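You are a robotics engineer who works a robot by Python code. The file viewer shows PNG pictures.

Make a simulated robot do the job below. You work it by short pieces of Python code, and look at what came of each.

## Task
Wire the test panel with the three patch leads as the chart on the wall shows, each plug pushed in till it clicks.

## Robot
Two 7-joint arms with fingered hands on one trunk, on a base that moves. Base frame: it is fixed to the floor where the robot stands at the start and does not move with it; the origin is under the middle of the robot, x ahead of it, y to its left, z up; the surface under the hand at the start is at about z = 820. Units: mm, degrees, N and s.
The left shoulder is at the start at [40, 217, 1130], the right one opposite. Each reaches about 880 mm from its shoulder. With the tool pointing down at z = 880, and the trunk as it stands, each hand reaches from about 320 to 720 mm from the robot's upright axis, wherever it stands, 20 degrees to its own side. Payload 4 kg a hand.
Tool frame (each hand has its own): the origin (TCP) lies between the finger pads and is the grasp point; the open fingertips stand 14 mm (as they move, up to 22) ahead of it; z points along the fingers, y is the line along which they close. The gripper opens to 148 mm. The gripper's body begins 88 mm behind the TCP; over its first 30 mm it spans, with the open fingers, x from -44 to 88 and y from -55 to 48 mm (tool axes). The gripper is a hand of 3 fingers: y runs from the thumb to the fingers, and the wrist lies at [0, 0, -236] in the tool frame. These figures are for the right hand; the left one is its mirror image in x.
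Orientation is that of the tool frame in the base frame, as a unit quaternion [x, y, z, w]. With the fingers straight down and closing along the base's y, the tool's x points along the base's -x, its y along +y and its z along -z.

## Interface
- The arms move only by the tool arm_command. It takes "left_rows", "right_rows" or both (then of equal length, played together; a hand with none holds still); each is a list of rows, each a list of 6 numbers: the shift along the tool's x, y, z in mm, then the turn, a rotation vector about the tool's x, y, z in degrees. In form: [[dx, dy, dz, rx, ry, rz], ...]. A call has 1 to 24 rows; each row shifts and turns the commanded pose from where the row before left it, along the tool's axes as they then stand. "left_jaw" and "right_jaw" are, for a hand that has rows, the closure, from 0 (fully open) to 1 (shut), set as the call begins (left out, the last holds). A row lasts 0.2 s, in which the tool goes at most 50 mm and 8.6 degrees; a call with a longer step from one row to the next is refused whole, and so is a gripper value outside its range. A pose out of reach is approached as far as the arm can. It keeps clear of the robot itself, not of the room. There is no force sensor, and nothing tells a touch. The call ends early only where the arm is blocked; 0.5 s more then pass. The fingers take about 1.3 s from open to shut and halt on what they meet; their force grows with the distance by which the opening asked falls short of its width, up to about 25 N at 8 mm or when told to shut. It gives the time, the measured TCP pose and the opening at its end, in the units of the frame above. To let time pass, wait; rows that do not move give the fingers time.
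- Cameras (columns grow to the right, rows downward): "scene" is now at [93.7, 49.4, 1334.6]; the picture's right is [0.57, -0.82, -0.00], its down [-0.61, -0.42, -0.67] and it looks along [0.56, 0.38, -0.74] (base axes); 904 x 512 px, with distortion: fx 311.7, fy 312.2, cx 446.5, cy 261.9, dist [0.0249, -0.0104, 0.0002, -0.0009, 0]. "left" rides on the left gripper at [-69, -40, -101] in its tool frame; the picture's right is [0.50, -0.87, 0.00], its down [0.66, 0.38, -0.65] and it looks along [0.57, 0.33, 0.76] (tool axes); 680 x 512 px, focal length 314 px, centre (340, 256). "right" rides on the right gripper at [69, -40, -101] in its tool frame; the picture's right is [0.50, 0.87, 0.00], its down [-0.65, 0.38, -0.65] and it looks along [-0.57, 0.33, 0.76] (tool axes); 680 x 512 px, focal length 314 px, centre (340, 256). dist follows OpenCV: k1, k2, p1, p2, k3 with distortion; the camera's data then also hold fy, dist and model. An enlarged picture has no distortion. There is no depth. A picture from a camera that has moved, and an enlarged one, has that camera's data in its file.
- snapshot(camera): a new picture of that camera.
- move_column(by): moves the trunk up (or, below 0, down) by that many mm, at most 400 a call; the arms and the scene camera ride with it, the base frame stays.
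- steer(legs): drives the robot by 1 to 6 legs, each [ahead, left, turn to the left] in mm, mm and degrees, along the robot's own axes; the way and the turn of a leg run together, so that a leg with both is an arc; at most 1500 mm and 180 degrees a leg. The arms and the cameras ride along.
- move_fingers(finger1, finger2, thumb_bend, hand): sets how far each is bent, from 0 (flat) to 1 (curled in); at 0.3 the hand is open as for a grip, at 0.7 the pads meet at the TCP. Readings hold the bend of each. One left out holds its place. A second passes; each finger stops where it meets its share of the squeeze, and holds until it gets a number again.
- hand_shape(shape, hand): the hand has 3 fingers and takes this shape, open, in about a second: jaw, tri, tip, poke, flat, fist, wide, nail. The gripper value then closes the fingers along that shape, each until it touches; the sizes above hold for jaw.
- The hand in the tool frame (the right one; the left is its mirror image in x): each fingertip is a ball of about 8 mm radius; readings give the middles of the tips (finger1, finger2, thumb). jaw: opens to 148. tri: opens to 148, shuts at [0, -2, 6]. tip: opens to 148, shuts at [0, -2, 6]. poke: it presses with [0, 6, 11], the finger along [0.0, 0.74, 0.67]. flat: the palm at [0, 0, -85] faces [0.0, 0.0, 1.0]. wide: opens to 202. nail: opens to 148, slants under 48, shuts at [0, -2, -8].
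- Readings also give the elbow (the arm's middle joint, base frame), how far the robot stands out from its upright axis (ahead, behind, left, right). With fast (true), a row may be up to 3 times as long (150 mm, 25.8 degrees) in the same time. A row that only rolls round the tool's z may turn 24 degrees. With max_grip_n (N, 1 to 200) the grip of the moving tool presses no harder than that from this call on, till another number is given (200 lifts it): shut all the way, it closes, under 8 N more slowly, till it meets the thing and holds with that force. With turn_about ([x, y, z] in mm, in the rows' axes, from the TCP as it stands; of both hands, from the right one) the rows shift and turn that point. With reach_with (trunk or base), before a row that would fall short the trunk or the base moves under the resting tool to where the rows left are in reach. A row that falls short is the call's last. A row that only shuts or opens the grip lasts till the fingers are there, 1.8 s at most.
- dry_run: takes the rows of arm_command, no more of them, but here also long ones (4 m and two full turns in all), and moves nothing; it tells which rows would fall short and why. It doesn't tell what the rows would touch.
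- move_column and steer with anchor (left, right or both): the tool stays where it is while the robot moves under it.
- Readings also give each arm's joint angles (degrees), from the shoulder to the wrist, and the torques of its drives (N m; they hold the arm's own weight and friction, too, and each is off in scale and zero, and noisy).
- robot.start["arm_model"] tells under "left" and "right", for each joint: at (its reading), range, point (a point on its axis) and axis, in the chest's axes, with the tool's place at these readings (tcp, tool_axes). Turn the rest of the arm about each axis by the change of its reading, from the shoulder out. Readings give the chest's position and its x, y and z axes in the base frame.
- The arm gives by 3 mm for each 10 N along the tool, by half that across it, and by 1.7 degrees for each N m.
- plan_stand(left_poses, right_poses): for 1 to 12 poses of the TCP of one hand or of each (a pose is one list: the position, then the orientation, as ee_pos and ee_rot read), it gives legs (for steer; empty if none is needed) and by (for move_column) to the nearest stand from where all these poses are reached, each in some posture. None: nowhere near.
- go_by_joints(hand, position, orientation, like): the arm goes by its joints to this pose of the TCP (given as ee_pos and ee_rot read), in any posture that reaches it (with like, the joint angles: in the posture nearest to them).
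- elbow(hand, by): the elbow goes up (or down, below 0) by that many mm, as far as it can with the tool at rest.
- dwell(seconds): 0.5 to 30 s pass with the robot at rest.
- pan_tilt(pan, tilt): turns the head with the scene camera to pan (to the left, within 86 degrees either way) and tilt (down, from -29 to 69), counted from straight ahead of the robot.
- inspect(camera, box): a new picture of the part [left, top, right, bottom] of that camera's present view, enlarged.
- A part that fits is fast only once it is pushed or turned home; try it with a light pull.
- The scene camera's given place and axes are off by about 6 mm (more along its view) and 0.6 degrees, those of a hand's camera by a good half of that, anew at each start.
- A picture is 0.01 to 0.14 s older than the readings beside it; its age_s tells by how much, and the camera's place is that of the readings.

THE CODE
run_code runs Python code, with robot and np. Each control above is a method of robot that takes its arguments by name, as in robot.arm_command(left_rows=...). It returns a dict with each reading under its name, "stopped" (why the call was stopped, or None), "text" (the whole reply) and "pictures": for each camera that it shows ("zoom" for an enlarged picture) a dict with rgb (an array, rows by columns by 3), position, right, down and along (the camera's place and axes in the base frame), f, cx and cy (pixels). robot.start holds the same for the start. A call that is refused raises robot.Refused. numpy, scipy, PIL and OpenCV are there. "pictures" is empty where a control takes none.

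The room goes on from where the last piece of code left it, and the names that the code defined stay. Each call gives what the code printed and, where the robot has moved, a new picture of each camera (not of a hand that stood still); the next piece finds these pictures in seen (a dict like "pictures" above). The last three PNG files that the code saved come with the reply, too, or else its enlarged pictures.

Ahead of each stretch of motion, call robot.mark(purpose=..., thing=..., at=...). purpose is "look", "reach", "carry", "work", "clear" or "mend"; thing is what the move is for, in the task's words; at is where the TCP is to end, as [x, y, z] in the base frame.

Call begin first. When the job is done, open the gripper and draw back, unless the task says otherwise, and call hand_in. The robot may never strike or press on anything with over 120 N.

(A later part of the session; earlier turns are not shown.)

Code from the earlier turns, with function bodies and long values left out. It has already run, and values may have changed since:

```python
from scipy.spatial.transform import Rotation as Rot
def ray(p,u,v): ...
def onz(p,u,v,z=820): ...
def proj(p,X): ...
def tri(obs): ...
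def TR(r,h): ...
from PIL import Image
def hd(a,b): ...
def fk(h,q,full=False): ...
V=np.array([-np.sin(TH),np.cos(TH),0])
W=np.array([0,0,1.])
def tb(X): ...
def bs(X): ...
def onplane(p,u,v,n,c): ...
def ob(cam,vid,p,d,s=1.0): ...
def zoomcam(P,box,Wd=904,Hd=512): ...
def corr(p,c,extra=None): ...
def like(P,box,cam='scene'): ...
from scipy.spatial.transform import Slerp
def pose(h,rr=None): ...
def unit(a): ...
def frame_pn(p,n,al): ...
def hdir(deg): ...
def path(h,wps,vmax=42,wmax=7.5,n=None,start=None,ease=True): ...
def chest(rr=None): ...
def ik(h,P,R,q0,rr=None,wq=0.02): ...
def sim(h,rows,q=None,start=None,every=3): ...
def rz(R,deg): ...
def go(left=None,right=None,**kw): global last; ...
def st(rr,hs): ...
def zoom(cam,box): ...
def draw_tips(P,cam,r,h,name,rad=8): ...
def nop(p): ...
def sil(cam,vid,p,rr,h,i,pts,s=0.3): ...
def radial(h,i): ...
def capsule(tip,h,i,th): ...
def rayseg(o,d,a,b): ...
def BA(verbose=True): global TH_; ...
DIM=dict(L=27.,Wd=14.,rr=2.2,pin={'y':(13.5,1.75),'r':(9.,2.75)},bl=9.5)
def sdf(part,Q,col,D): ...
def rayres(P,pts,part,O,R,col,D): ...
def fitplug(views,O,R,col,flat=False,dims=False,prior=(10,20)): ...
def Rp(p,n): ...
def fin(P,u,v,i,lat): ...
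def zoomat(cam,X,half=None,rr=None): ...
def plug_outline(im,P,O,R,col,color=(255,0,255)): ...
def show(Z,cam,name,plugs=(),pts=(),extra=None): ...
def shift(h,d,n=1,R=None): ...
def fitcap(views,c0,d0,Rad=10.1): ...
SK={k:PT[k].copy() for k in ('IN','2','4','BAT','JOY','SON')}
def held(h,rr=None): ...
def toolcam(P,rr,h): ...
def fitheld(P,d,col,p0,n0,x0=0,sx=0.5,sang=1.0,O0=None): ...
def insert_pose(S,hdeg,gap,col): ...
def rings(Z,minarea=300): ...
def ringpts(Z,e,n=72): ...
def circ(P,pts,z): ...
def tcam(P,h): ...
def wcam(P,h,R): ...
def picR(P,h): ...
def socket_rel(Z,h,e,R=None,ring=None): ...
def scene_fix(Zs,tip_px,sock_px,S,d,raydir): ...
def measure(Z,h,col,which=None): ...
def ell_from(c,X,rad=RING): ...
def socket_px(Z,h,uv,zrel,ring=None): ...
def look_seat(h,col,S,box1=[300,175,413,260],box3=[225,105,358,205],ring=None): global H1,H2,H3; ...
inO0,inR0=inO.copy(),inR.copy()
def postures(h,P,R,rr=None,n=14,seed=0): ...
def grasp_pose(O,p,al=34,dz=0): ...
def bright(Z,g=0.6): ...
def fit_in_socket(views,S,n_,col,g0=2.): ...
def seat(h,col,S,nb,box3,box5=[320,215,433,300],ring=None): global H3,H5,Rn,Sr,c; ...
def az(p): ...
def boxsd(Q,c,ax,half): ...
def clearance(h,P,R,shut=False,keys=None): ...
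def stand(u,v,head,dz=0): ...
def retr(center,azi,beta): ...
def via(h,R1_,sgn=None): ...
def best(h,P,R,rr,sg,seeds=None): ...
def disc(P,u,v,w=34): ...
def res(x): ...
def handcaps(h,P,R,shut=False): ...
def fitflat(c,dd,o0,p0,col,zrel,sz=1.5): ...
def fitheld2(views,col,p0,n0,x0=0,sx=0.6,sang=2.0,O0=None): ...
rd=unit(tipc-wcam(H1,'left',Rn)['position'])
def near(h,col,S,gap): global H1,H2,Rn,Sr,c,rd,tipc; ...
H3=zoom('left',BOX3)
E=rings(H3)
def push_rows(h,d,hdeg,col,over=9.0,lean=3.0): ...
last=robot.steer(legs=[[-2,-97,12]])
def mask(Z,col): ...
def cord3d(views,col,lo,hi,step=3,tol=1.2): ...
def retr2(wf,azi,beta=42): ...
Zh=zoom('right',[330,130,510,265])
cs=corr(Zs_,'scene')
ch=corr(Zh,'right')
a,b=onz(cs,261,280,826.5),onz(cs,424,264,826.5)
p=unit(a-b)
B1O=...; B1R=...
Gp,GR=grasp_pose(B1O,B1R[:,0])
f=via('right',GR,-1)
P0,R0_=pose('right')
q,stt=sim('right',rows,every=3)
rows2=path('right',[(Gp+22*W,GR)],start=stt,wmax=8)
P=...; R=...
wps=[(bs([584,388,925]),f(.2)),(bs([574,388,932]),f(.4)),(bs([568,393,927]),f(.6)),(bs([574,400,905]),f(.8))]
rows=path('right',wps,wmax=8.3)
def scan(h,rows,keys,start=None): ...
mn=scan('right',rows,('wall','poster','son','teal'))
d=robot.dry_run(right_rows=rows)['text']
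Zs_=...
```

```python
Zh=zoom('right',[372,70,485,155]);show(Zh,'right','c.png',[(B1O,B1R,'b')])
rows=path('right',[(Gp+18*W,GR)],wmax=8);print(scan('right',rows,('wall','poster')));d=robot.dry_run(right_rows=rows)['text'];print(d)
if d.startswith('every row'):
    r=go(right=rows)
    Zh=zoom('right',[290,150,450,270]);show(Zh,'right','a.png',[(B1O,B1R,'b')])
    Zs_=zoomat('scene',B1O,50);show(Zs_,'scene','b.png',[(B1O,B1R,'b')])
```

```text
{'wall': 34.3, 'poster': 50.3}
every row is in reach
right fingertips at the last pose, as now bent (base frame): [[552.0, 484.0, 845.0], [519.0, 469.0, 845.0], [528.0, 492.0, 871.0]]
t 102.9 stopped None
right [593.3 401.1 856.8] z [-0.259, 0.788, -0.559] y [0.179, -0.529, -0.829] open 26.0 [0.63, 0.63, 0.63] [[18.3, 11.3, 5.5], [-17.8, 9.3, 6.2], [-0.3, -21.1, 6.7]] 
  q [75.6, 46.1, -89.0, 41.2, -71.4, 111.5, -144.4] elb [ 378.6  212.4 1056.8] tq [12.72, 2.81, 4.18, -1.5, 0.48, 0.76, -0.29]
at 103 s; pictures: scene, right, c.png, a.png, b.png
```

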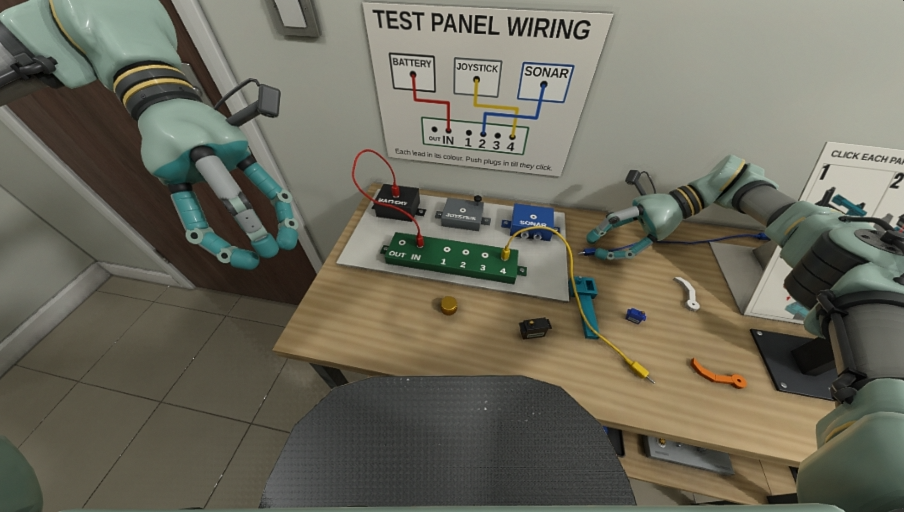

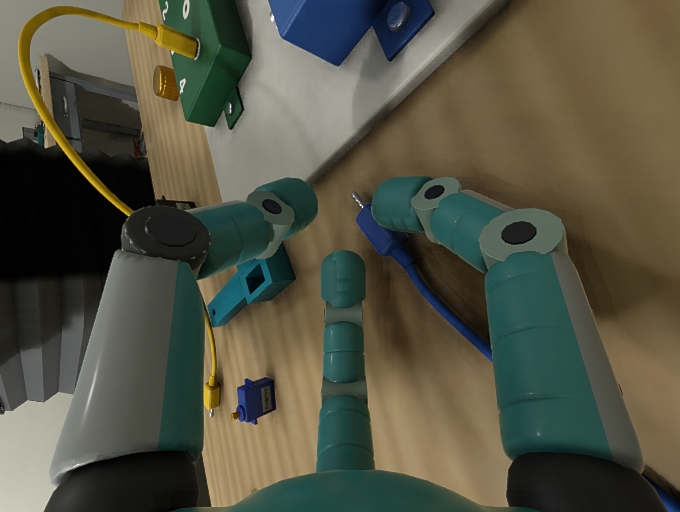

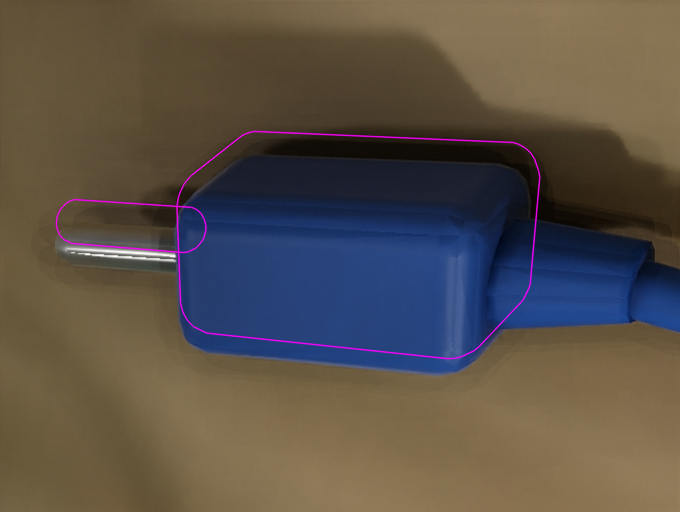

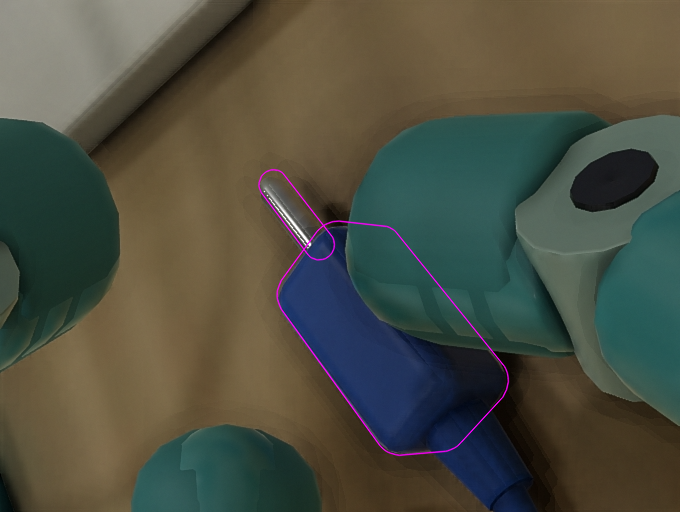

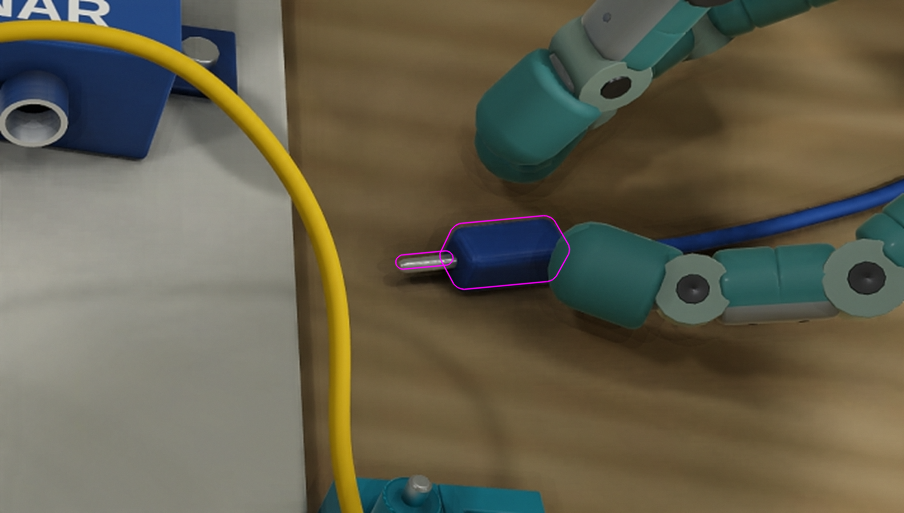

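```python
Rn=picR(Zh,'right');tpic=Zh['position']-Rn@[69.3,-40,-101];print(tb(tpic),tb(Gp))
r=go(right=path('right',[(Gp-0.7*W,GR)],n=3,start=((2*tpic+pose('right')[0])/3,pose('right')[1])))
def nominal(h,col):
    global Zh
    Zh=zoom(h,[300,175,413,260] if h=='right' else [267,175,380,260]);im=bright(Zh,.8);plug_outline(im,tcam(Zh,h),np.array([0,.3,22.]),frame_pn(V,W,34).T@Rp(V,W),col);Image.fromarray(im).save('a.png')
nominal('right','b')
```

```text
[592.4 402.3 854.7] [592.2 402.3 839.1]
t 103.9 stopped None
right [593.8 402.6 840.7] z [-0.266, 0.786, -0.558] y [0.171, -0.531, -0.83] open 26.1 [0.63, 0.63, 0.63] [[18.3, 9.8, 5.7], [-17.8, 9.3, 6.2], [-0.3, -21.1, 6.7]] 
  q [74.1, 44.4, -89.4, 37.9, -71.6, 112.5, -146.8] elb [ 383.5  222.9 1052.3] tq [12.56, 2.98, 3.5, -0.26, 0.44, 0.44, -0.33]
at 104 s; pictures: scene, right, a.png
```

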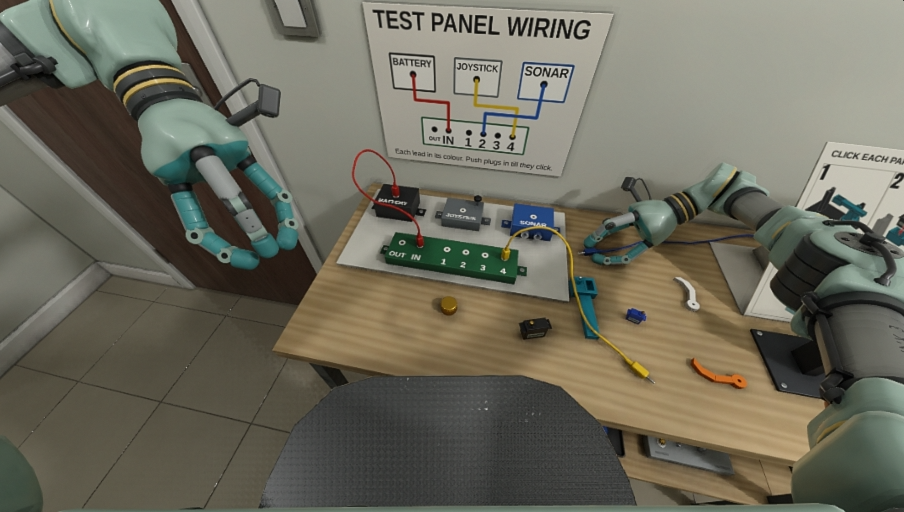

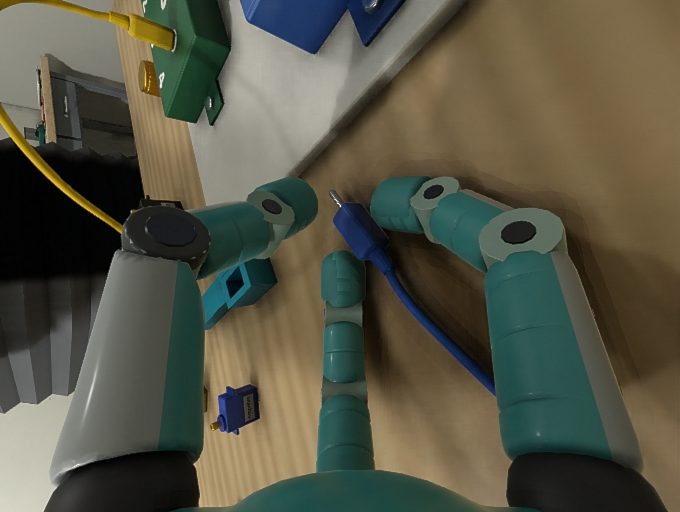

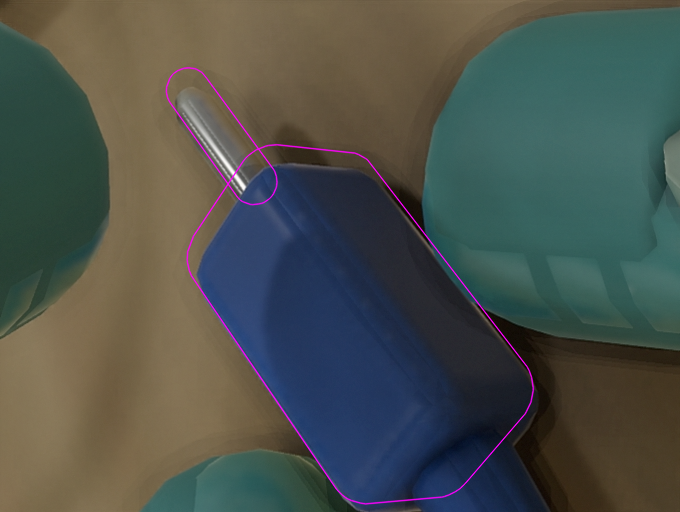

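```python
r=go(right=shift('right',tb(-1.4*B1R[:,0])+[-0.5,0,-1.3],1))
r=go(right=[[0]*6],right_jaw=1.0)
P0,R0_=pose('right')
robot.mark(purpose='carry',thing='blue plug to socket 2',at=(SK['2']+30*W).tolist())
r=go(right=path('right',[(P0+bs([0,10,50]),R0_)],n=3))
H1=zoom('right',[300,175,413,260]);im=bright(H1,.8);Image.fromarray(im).save('a.png')
H2=zoomat('scene',pose('right')[0],45);Image.fromarray(H2['rgb']).save('b.png')
Zs_=zoom('scene',[660,200,800,280]);Image.fromarray(Zs_['rgb']).save('c.png')
```

```text
t 104.6 stopped None
right [593.1 402.1 838.6] z [-0.266, 0.786, -0.558] y [0.171, -0.531, -0.83] open 26.1 [0.64, 0.64, 0.63] [[18.4, 9.1, 6.1], [-18.1, 9.4, 5.7], [-0.3, -21.1, 6.7]] 
  q [74.0, 44.0, -89.6, 36.8, -71.8, 113.2, -147.7] elb [ 383.6  224.2 1048.9] tq [12.12, 3.42, 3.03, -0.91, -0.31, 0.08, -0.33]
t 106.7 stopped None
right [593.2 400.8 837.4] z [-0.266, 0.786, -0.558] y [0.171, -0.531, -0.83] open 6.3 [0.69, 0.68, 0.73] [[11.2, 3.5, 5.0], [-11.4, 4.3, 6.2], [-0.2, -2.5, 2.9]] 
  q [74.0, 44.0, -89.6, 36.9, -71.8, 113.1, -147.7] elb [ 382.9  224.3 1048.6] tq [13.67, 3.69, 4.17, -1.1, 0.64, 0.6, -0.29]
t 107.8 stopped None
right [593.5 411.4 888.4] z [-0.268, 0.786, -0.558] y [0.17, -0.531, -0.83] open 6.6 [0.69, 0.68, 0.73] [[11.2, 3.5, 5.0], [-11.0, 4.6, 4.8], [-0.2, -2.5, 2.9]] 
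  q [78.5, 47.7, -88.0, 46.5, -71.9, 110.8, -138.4] elb [ 376.1  202.7 1071. ] tq [13.89, 2.9, 5.54, -1.24, 0.64, 0.76, -0.31]
at 108 s; pictures: scene, right, a.png, b.png, c.png
```

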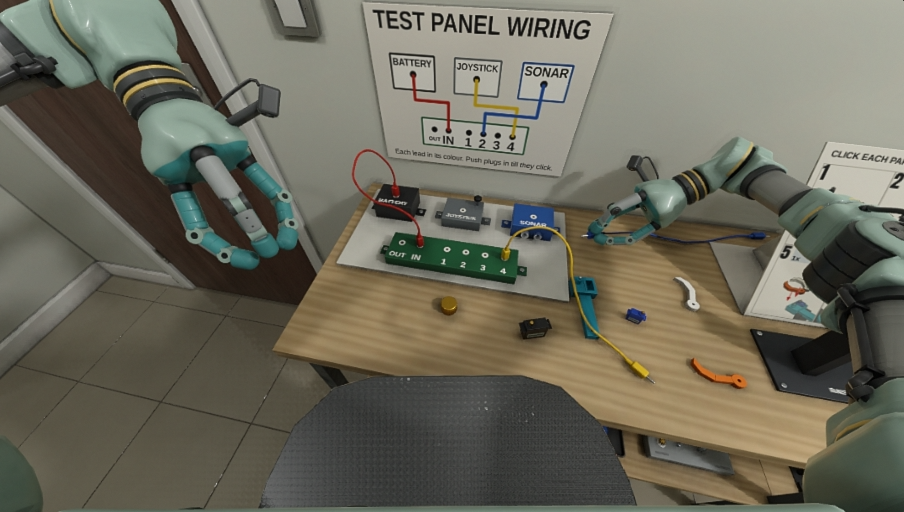

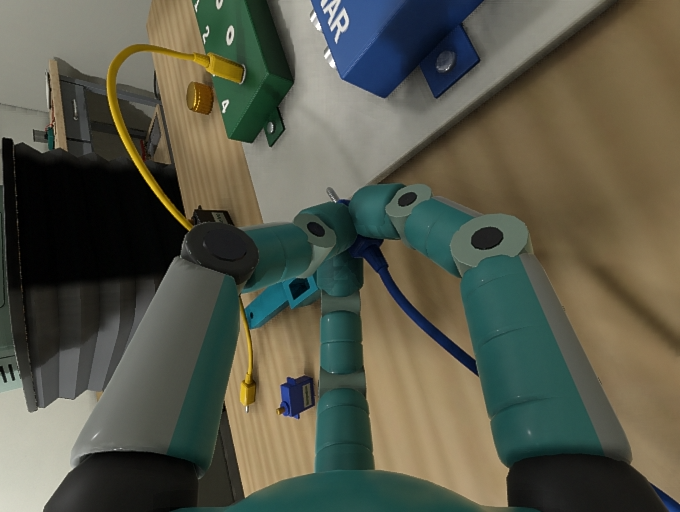

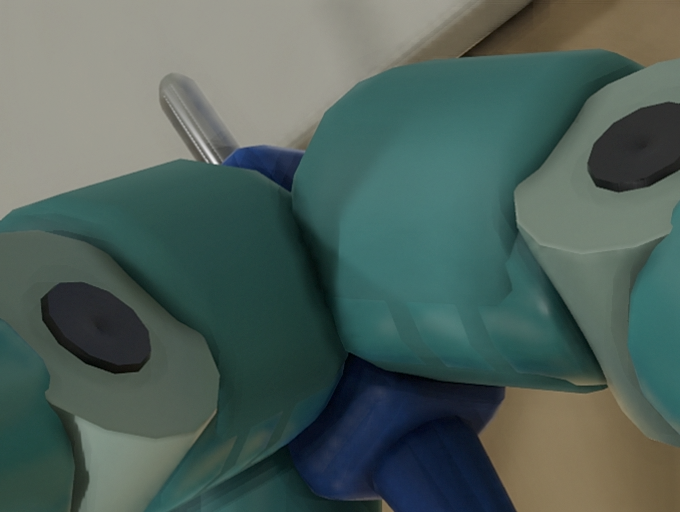

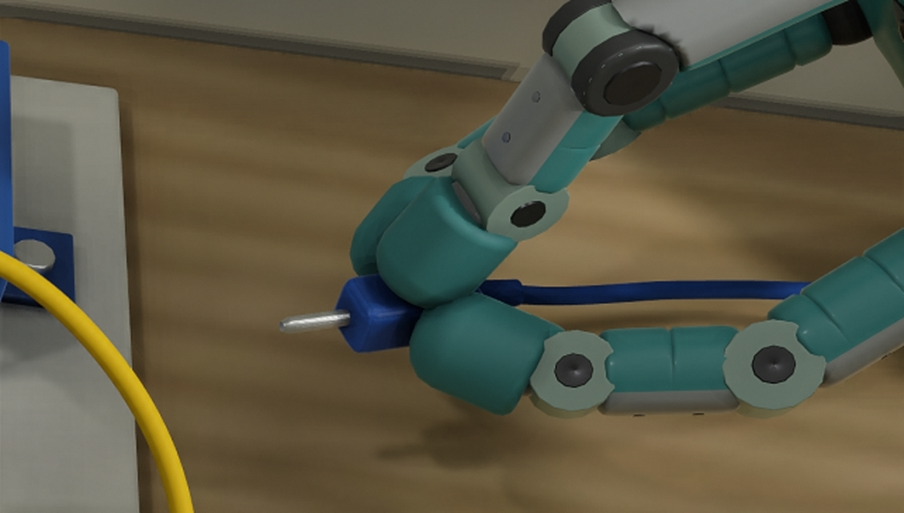

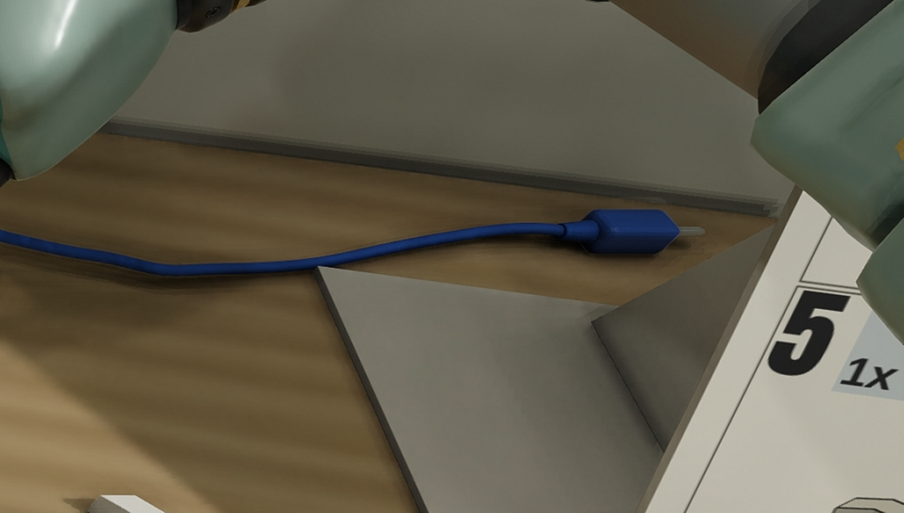

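```python
dB={'b':[(222,162),(238,148),(270,146),(302,151),(290,452),(312,492),(350,500),(505,390),(498,415)],'p':[(162,105),(183,137),(200,160),(196,82),(216,112),(235,143),(160,82),(174,73)]}
inO,inR=fitheld2([(tcam(H1,'right'),dB)],'b',inR0[:,0],inR0[:,2],x0=-0.5,sx=.7,sang=1.5)
c=corr(Zs_,'scene');print('B2',tb(onz(c,705,231,826.5)),tb(onz(c,563,230,826.5)),'corner',tb(onz(c,317,267,823)))
for dist in (290,310,330):
    for a in (283,290,297):
        boot=SK['2']+dist*hdir(a);O=boot+35.5*hdir(a)
        for al in (34,42):
            P,R=grasp_pose(O,hdir(a),al);print(dist,a,al,tb(O)[:2],{k:float(v) for k,v in clearance('left',P,R,keys=('son','teal','wall','green')).items()})
```

```text
res [ 0.4  0.4 -0.1 -0.5 -1.7  0.7  0.1 -0.7  0.4 -1.  -0.9 -1.5 -0.5 -0.8 -1.8  0.2 -0.3] 
 O [-1.23, -0.29, 22.98] p [-0.008, -0.519, 0.855] n [-0.008, -0.854, -0.519] pinch x -1.09
B2 [719.1   8.5 826.5] [709.8  57.1 826.5] corner [677.2 144.1 823. ]
290 283 34 [586.1 351. ] {'green': 54.8, 'son': 16.0, 'wall': 81.1, 'teal': 7.0}
290 283 42 [586.1 351. ] {'green': 76.1, 'son': 31.2, 'wall': 77.4, 'teal': 7.8}
290 290 34 [624.2 362.3] {'green': 56.5, 'son': 2.0, 'wall': 56.0, 'teal': 38.0}
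290 290 42 [624.2 362.3] {'green': 77.7, 'son': 19.6, 'wall': 50.3, 'teal': 39.8}
290 297 34 [660.7 378.1] {'green': 61.3, 'son': -2.8, 'wall': 33.2, 'teal': 65.9}
290 297 42 [660.7 378.1] {'green': 81.9, 'son': 11.8, 'wall': 25.7, 'teal': 70.3}
310 283 34 [590.6 331.5] {'green': 66.7, 'son': 22.5, 'wall': 76.6, 'teal': 12.9}
310 283 42 [590.6 331.5] {'green': 92.0, 'son': 39.5, 'wall': 72.9, 'teal': 17.6}
310 290 34 [631.1 343.5] {'green': 68.1, 'son': 8.7, 'wall': 49.2, 'teal': 44.8}
310 290 42 [631.1 343.5] {'green': 93.5, 'son': 28.1, 'wall': 43.5, 'teal': 47.7}
310 297 34 [669.8 360.3] {'green': 72.1, 'son': 2.2, 'wall': 24.1, 'teal': 71.5}
310 297 42 [669.8 360.3] {'green': 97.7, 'son': 21.7, 'wall': 16.6, 'teal': 79.3}
330 283 34 [595.1 312. ] {'green': 77.8, 'son': 31.9, 'wall': 72.1, 'teal': 22.3}
330 283 42 [595.1 312. ] {'green': 107.7, 'son': 50.9, 'wall': 68.4, 'teal': 30.9}
330 290 34 [637.9 324.7] {'green': 79.2, 'son': 19.3, 'wall': 42.3, 'teal': 52.4}
330 290 42 [637.9 324.7] {'green': 109.0, 'son': 40.3, 'wall': 36.7, 'teal': 58.1}
330 297 34 [678.8 342.5] {'green': 83.0, 'son': 12.0, 'wall': 15.1, 'teal': 78.4}
330 297 42 [678.8 342.5] {'green': 112.6, 'son': 31.8, 'wall': 7.5, 'teal': 88.9}
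at 108 s; pictures: none, as the robot has not moved
```

```python
P0,R0_=pose('right');Ip,IR=insert_pose(SK['2'],165,18,'b');sl=Slerp([0,1],Rot.from_matrix([R0_,IR]))
w1=[(bs([603,465,945]),sl(.15).as_matrix()),(bs([598,525,985]),sl(.38).as_matrix())]
w2=[(bs([555,605,992]),sl(.7).as_matrix()),(bs([510,660,950]),sl(.95).as_matrix()),(Ip,IR)]
rows=path('right',w1,vmax=32);q,stt=sim('right',rows,every=2);rows2=path('right',w2,start=stt,vmax=34);sim('right',rows2,q,stt,every=2)
print(scan('right',rows+rows2,('wall','poster','son','green','joy','stick')));d=robot.dry_run(right_rows=rows+rows2)['text'];print(d)
if d.startswith('every row'):
    r=go(right=rows)
    Zs_=zoom('scene',[600,190,800,310])
```

```text
0 [596.  421.9 900.9] q [  81.   46.  -88.   47.  -73.  110. -137.] e 0.0 elb [ 384.  210. 1080.] wr [ 659.  242. 1040.]
2 [602.6 462.  942.5] q [  88.   44.  -89.   56.  -79.  105. -128.] e 0.0 elb [ 394.  222. 1115.] wr [ 660.  306. 1110.]
4 [603.  499.  970.7] q [  95.   41.  -91.   64.  -87.  102. -123.] e 0.0 elb [ 402.  241. 1148.] wr [ 647.  375. 1166.]
6 [598. 525. 985.] q [  99.   38.  -93.   70.  -92.  100. -118.] e 0.0 elb [ 407.  256. 1170.] wr [ 626.  427. 1197.]
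0 [594.2 534.  987. ] q [ 100.   38.  -93.   73.  -94.   99. -116.] e 0.0 elb [ 408.  261. 1176.] wr [ 617.  444. 1204.]
2 [577.1 568.7 991.3] q [ 104.   33.  -96.   83. -102.   97. -109.] e 0.0 elb [ 412.  285. 1199.] wr [ 572.  513. 1220.]
4 [557.4 601.4 992. ] q [ 108.   28. -100.   91. -111.   96. -102.] e 0.0 elb [ 415.  318. 1221.] wr [ 521.  577. 1223.]
6 [531.8 634.1 980. ] q [ 110.   20. -104.   99. -120.   97.  -95.] e 0.0 elb [ 416.  363. 1239.] wr [ 460.  637. 1205.]
8 [509.4 660.8 948.5] q [ 110.   12. -110.  105. -130.   99.  -87.] e 0.0 elb [ 416.  419. 1241.] wr [ 403.  686. 1157.]
10 [501.9 672.3 903.4] q [ 107.    7. -114.  106. -136.   99.  -82.] e 0.0 elb [ 419.  450. 1217.] wr [ 384.  703. 1105.]
{'green': 24.4, 'joy': 83.1, 'stick': 130.3, 'son': 54.7, 'wall': 32.3, 'poster': 65.1}
every row is in reach
right fingertips at the last pose, as now bent (base frame): [[415.0, 743.0, 901.0], [413.0, 721.0, 901.0], [406.0, 733.0, 899.0]]
t 109.8 stopped None
right [596.1 525.8 987.4] z [-0.116, 0.415, -0.902] y [0.63, -0.671, -0.39] open 6.1 [0.69, 0.68, 0.73] [[11.2, 3.5, 5.0], [-11.0, 4.6, 4.8], [-0.2, -2.5, 2.9]] 
  q [99.7, 39.5, -93.6, 72.7, -91.6, 98.2, -116.7] elb [ 406.1  249.3 1177.7] tq [13.73, -2.47, 6.65, -2.12, 0.29, 0.19, -0.27]
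at 110 s; pictures: scene, right, 305_zoom.png
```

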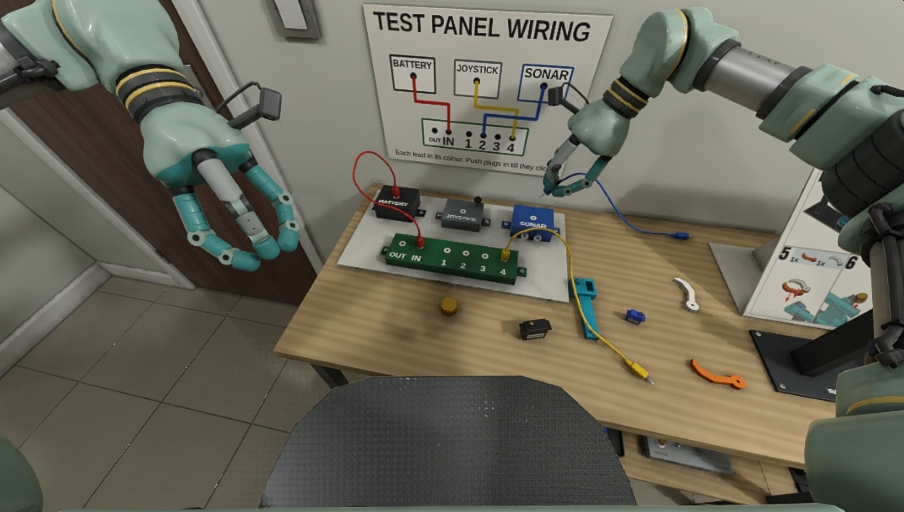

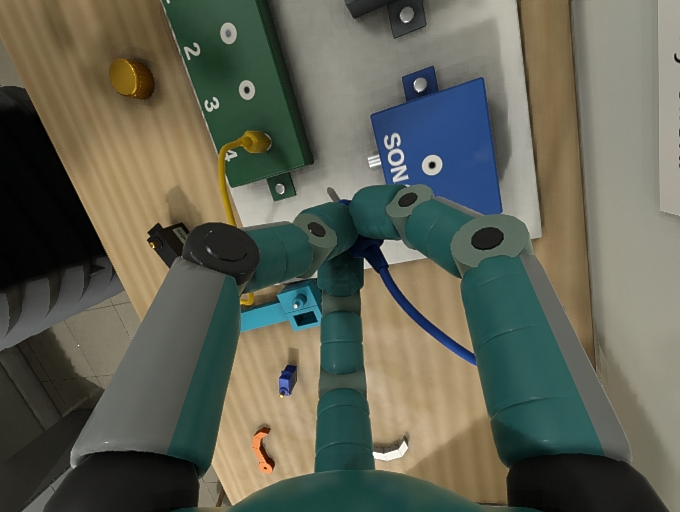

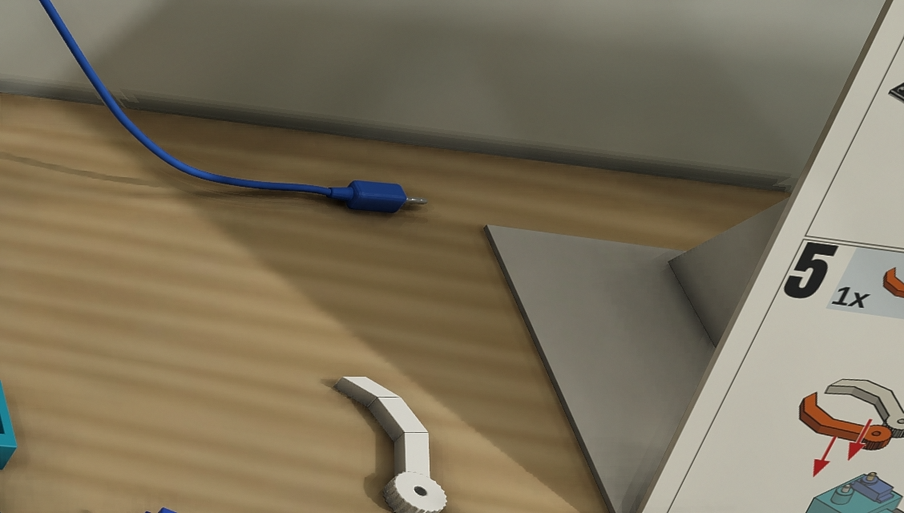

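```python
w2=[(bs([535,580,1000]),sl(.65).as_matrix()),(bs([503,655,962]),sl(.93).as_matrix()),(Ip,IR)]
rows=path('right',w2,vmax=32);d=robot.dry_run(right_rows=rows)['text'];print(d)
def over(h,col,S):
    global H1,H2,H3,E
    H1=zoom(h,[300,175,413,260] if h=='right' else [267,175,380,260]);H3=zoom(h,[255,115,388,215] if h=='right' else [292,115,425,215]);H2=zoomat('scene',S+15*W,30)
    im=bright(H1,.8);plug_outline(im,tcam(H1,h),inO,inR,col);Image.fromarray(im).save('a.png');Image.fromarray(bright(H2,.8)).save('b.png');Image.fromarray(H3['rgb']).save('c.png')
    E=rings(H3);print(E)
if d.startswith('every row'):
    robot.mark(purpose='carry',thing='blue plug to socket 2',at=Ip.tolist())
    r=go(right=rows);print(tb(Ip));over('right','b',SK['2'])
```

```text
every row is in reach
right fingertips at the last pose, as now bent (base frame): [[417.0, 742.0, 900.0], [414.0, 720.0, 899.0], [408.0, 732.0, 897.0]]
t 113.3 stopped None
right [501.1 671.1 900.2] z [0.502, -0.127, -0.855] y [0.824, -0.228, 0.518] open 5.8 [0.69, 0.68, 0.73] [[11.3, 4.9, 5.2], [-11.0, 4.6, 4.8], [-0.2, -2.5, 2.9]] 
  q [107.7, 7.0, -116.0, 107.5, -135.7, 96.9, -79.6] elb [ 414.8  450.6 1229.2] tq [12.68, 1.33, 5.94, -2.98, -0.77, 0.04, -0.2]
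[501.9 672.3 903.4]
[((315.8294372558594, 268.44207763671875), (100.2635726928711, 140.47842407226562), 52.597930908203125)]
at 113 s; pictures: scene, right, a.png, b.png, c.png
```

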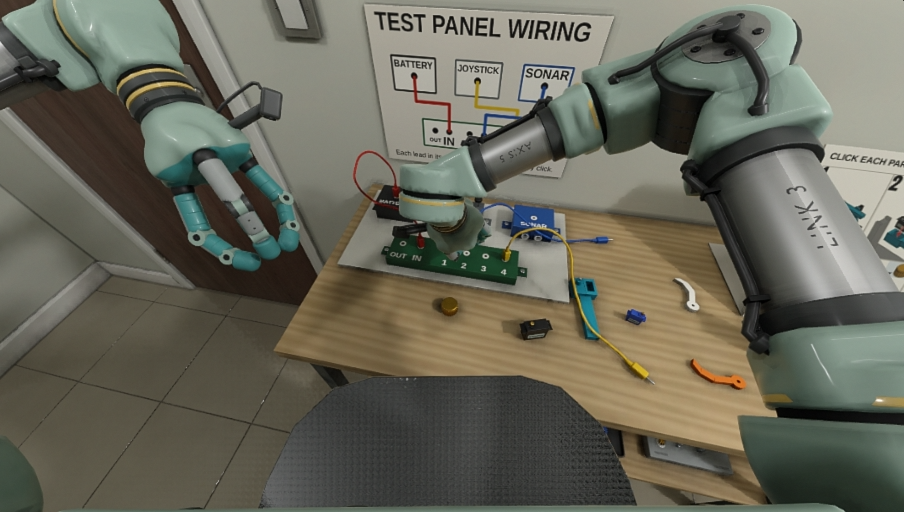

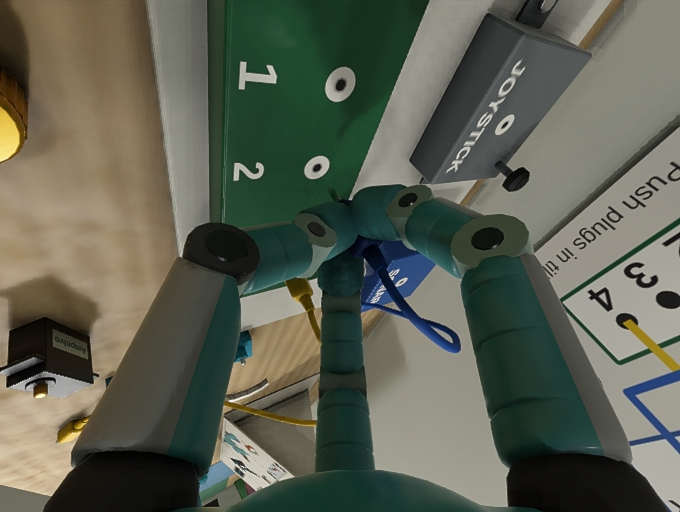

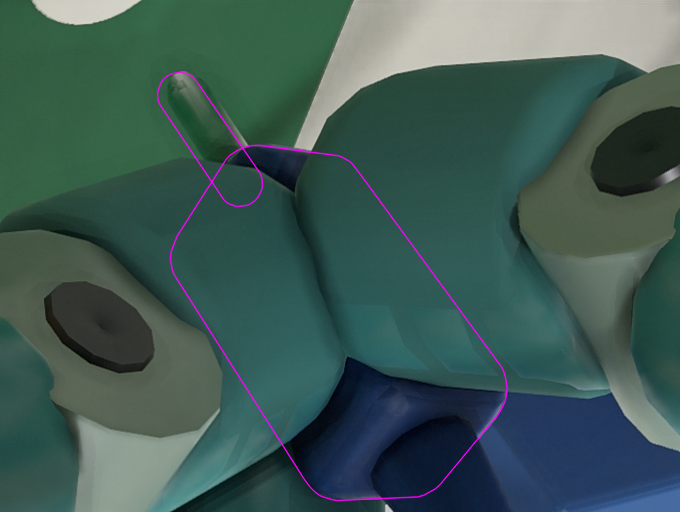

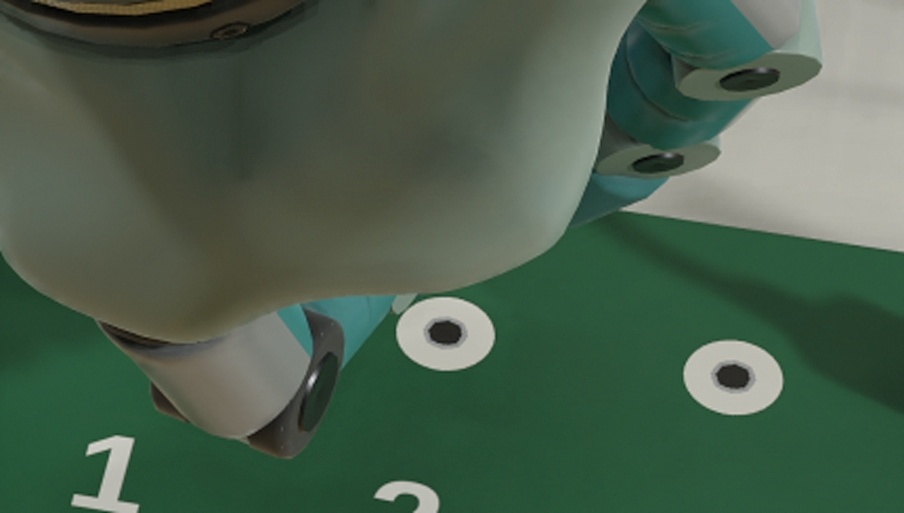

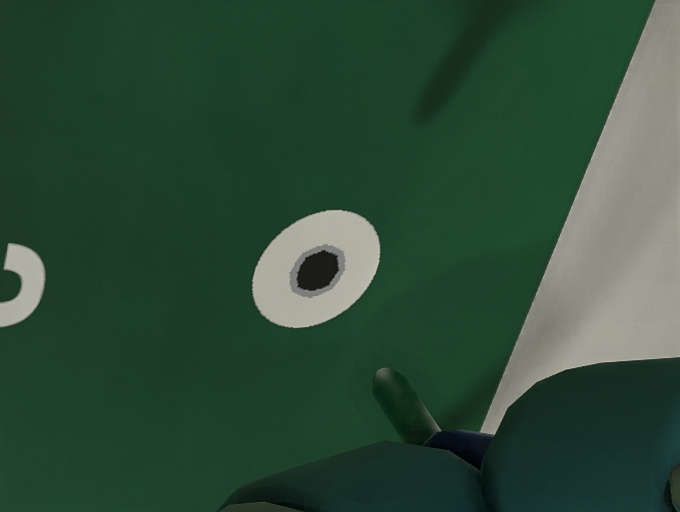

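```python
dB={'b':[(228,162),(243,147),(275,147),(305,152),(291,452),(314,492),(350,501),(505,395),(498,418)],'p':[(167,103),(188,135),(206,160),(201,80),(222,110),(245,142),(165,81),(180,71)]}
inO,inR=fitheld2([(tcam(H1,'right'),dB)],'b',inR[:,0],inR[:,2],x0=-0.45,sx=.35,sang=1.5)
Rn=picR(H3,'right');Sr,sd=socket_rel(H3,'right',E[0]);l,pr=DIM['pin']['b'];tipc=Rn@(inO+(l-pr)*inR[:,0]);d=tb(tipc-Sr)
print('tip ball - socket',d,'dir',tb(Rn@inR[:,0]).round(3).tolist(),sd)
if np.hypot(d[0],d[1])<5 and 12<d[2]<24:
    r=go(right=shift('right',[-d[0],-d[1],-(d[2]-pr-3)],3,Rn));near('right','b',SK['2'],3)
```

```text
res [-0.4  0.5 -0.7 -1.2 -1.5  0.4  0.2 -1.7 -0.  -0.6 -0.7 -1.4 -0.9 -0.6  0.1  0.7 -0. ] 
 O [-0.96, -0.01, 22.93] p [-0.001, -0.511, 0.859] n [-0.014, -0.859, -0.511] pinch x -0.95
tip ball - socket [-0.2 -0.8 16.2] dir [0.012, 0.005, -1.0] 0.016206831451761237
t 114.2 stopped None
right [502.7 671.7 889.3] z [0.506, -0.126, -0.853] y [0.822, -0.229, 0.522] open 5.7 [0.69, 0.68, 0.73] [[10.7, 4.4, 4.7], [-11.0, 4.6, 4.8], [-0.2, -2.5, 2.9]] 
  q [106.5, 6.6, -116.7, 107.0, -136.7, 96.3, -78.9] elb [ 420.   455.2 1220. ] tq [11.98, 0.84, 5.22, -1.76, -0.73, 0.13, -0.12]
tip ball - socket [0.9 0.5 5.5] 0.09 hole px [263.4 203.6]
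at 114 s; pictures: scene, right, a.png, b.png
```

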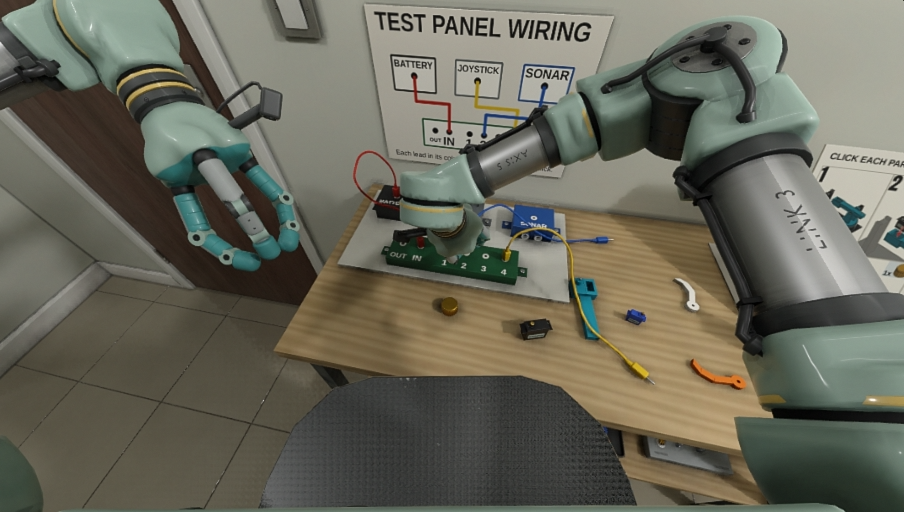

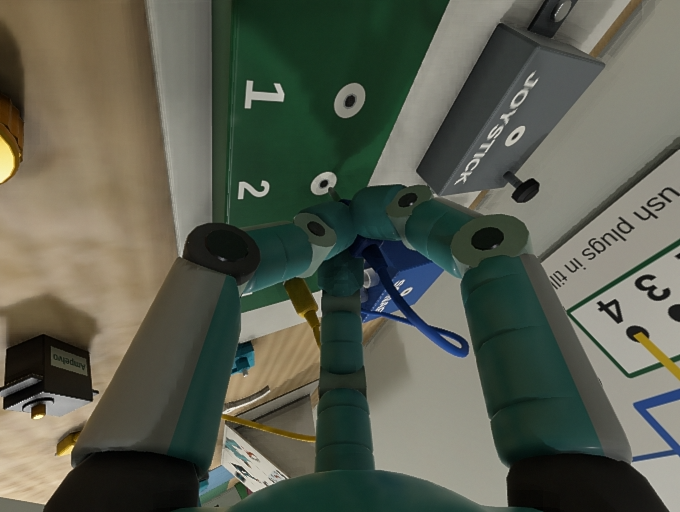

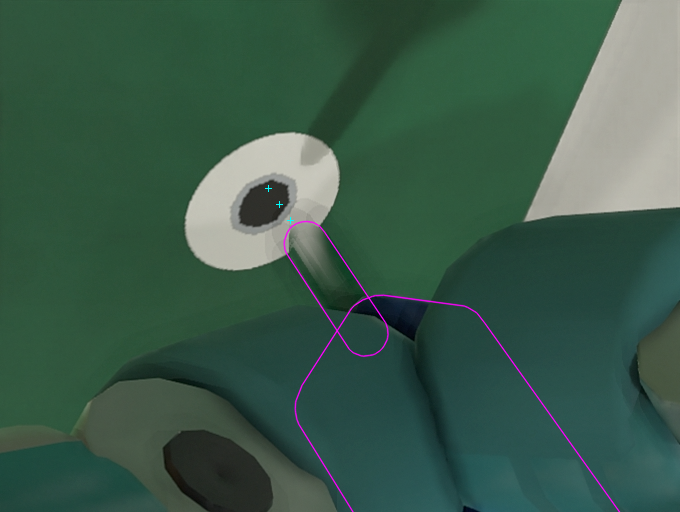

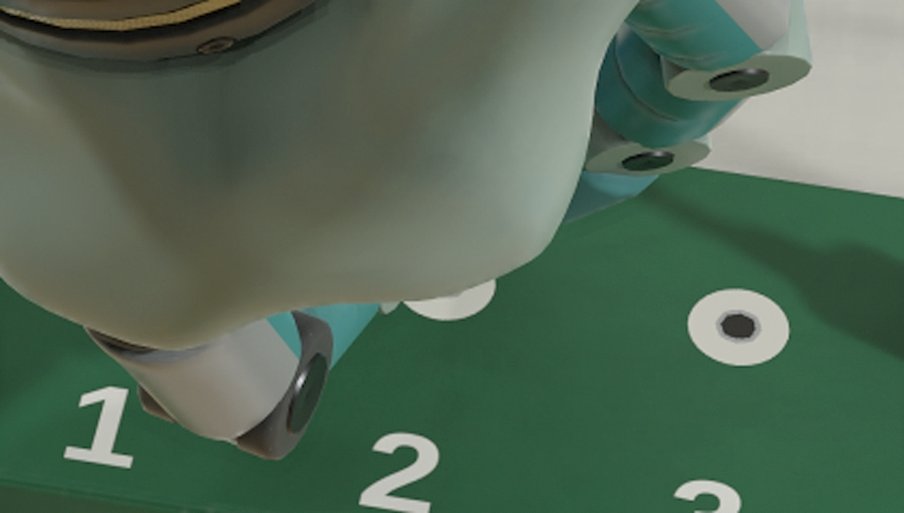

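```python
Ra=picR(H3,'right');ca=wcam(H3,'right',Ra);Sa,_=socket_rel(H3,'right',E[0]);ta=Ra@(inO+(l-pr)*inR[:,0])
sa=onz(ca,430,108,Sa[2])-Sa;sb=onz(c,317,148,Sr[2])-Sr;da=ta-Sa;db=tipc-Sr
Ld=unit((sa-da)-(sb-db));print('light',tb(Ld).round(3).tolist(),tb(sa),tb(sb),tb(da),tb(db))
A=np.array([rd,Ld]).T;x,res_,_,_=np.linalg.lstsq(A,sb-db,rcond=None);print('slide %.2f'%x[0],'miss',np.sqrt(res_),'->',tb(db+x[0]*rd))
```

```text
light [0.272, 0.755, -0.597] [ 7.1 17.3  0. ] [ 3.4  5.1 -0. ] [-0.2 -0.8 16.2] [0.9 0.5 5.5]
slide 1.48 miss [0.3] -> [ 1.7 -0.4  4.6]
at 114 s; pictures: none, as the robot has not moved
```

```python
d=tb(db);print(tb(onz(c,306,165,Sr[2])-Sr))
robot.mark(purpose='work',thing='push blue plug into socket 2',at=(pose('right')[0]-18*W).tolist())
r=go(right=push_rows('right',d,165,'b'))
BOX3=[300,70,433,170]
seat('right','b',SK['2'],[0,-40.1,0],BOX3)
```

```text
[2.9 3.5 0. ]
t 116.5 stopped None
right [501.4 672.  870.9] z [0.511, -0.125, -0.851] y [0.82, -0.228, 0.526] open 6.5 [0.69, 0.68, 0.74] [[10.2, 5.1, 4.7], [-12.6, 4.8, 5.4], [0.5, -0.4, 1.7]] 
  q [104.2, 6.0, -118.2, 106.1, -138.7, 95.2, -77.2] elb [ 418.9  456.6 1206.8] tq [7.44, 0.51, 0.37, -2.39, -0.52, -0.81, -0.12]
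socket from TCP [ 11.3  -4.4 -17.4]
at 116 s; pictures: scene, right, a.png, b.png, c.png
```

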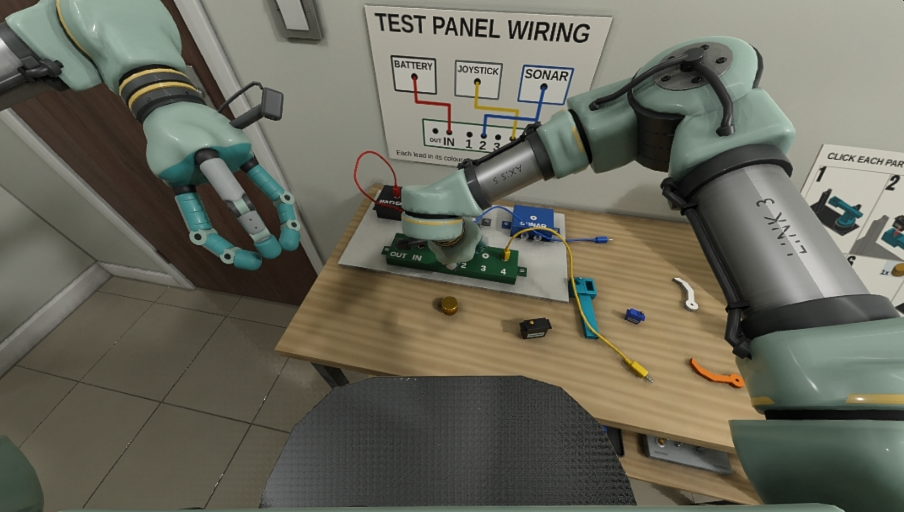

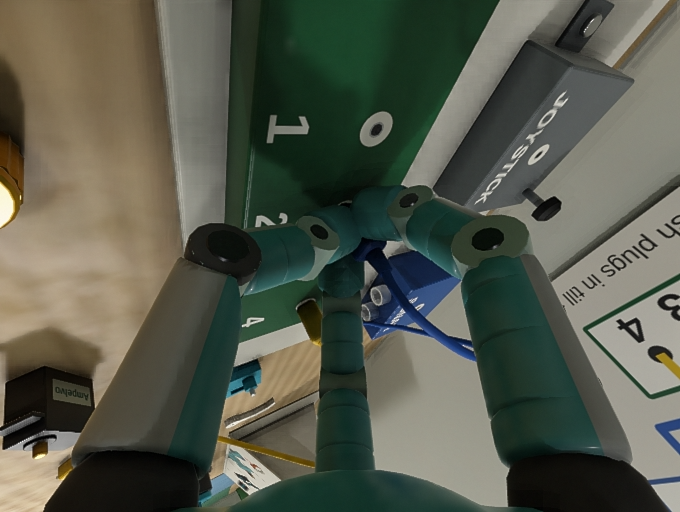

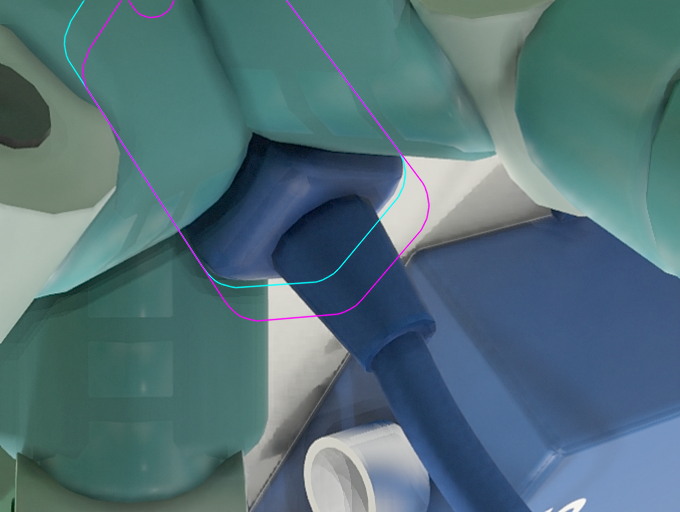

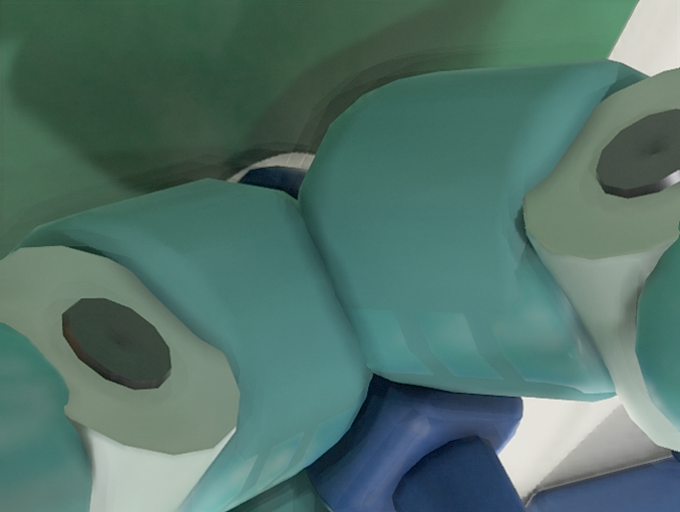

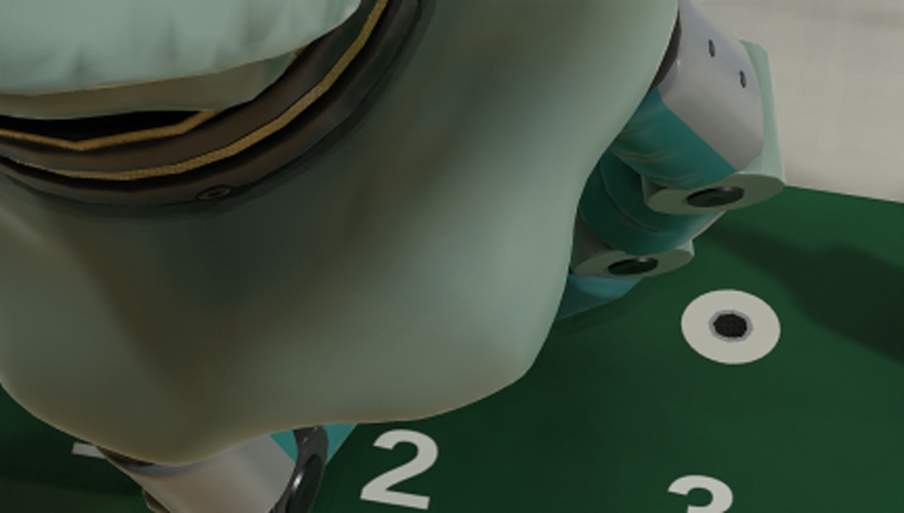

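```python
robot.mark(purpose='work',thing='light pull on blue plug in socket 2',at=(pose('right')[0]+2*W).tolist())
r=go(right=shift('right',3.8*tb(hdir(165))+[0,0,12],3,Rn))
seat('right','b',SK['2'],[0,-40.1,0],BOX3)
```

```text
t 117.3 stopped None
right [500.7 672.2 872.7] z [0.504, -0.128, -0.854] y [0.824, -0.226, 0.52] open 6.2 [0.69, 0.68, 0.74] [[11.1, 4.8, 5.1], [-12.6, 4.8, 5.4], [0.5, -0.4, 1.7]] 
  q [104.8, 6.1, -118.0, 106.8, -138.1, 95.5, -77.2] elb [ 422.5  454.6 1206.5] tq [13.56, 0.5, 6.91, -1.13, -0.34, 0.5, -0.14]
socket from TCP [ 11.6  -3.9 -19.1]
at 117 s; pictures: scene, a.png, b.png, c.png
```

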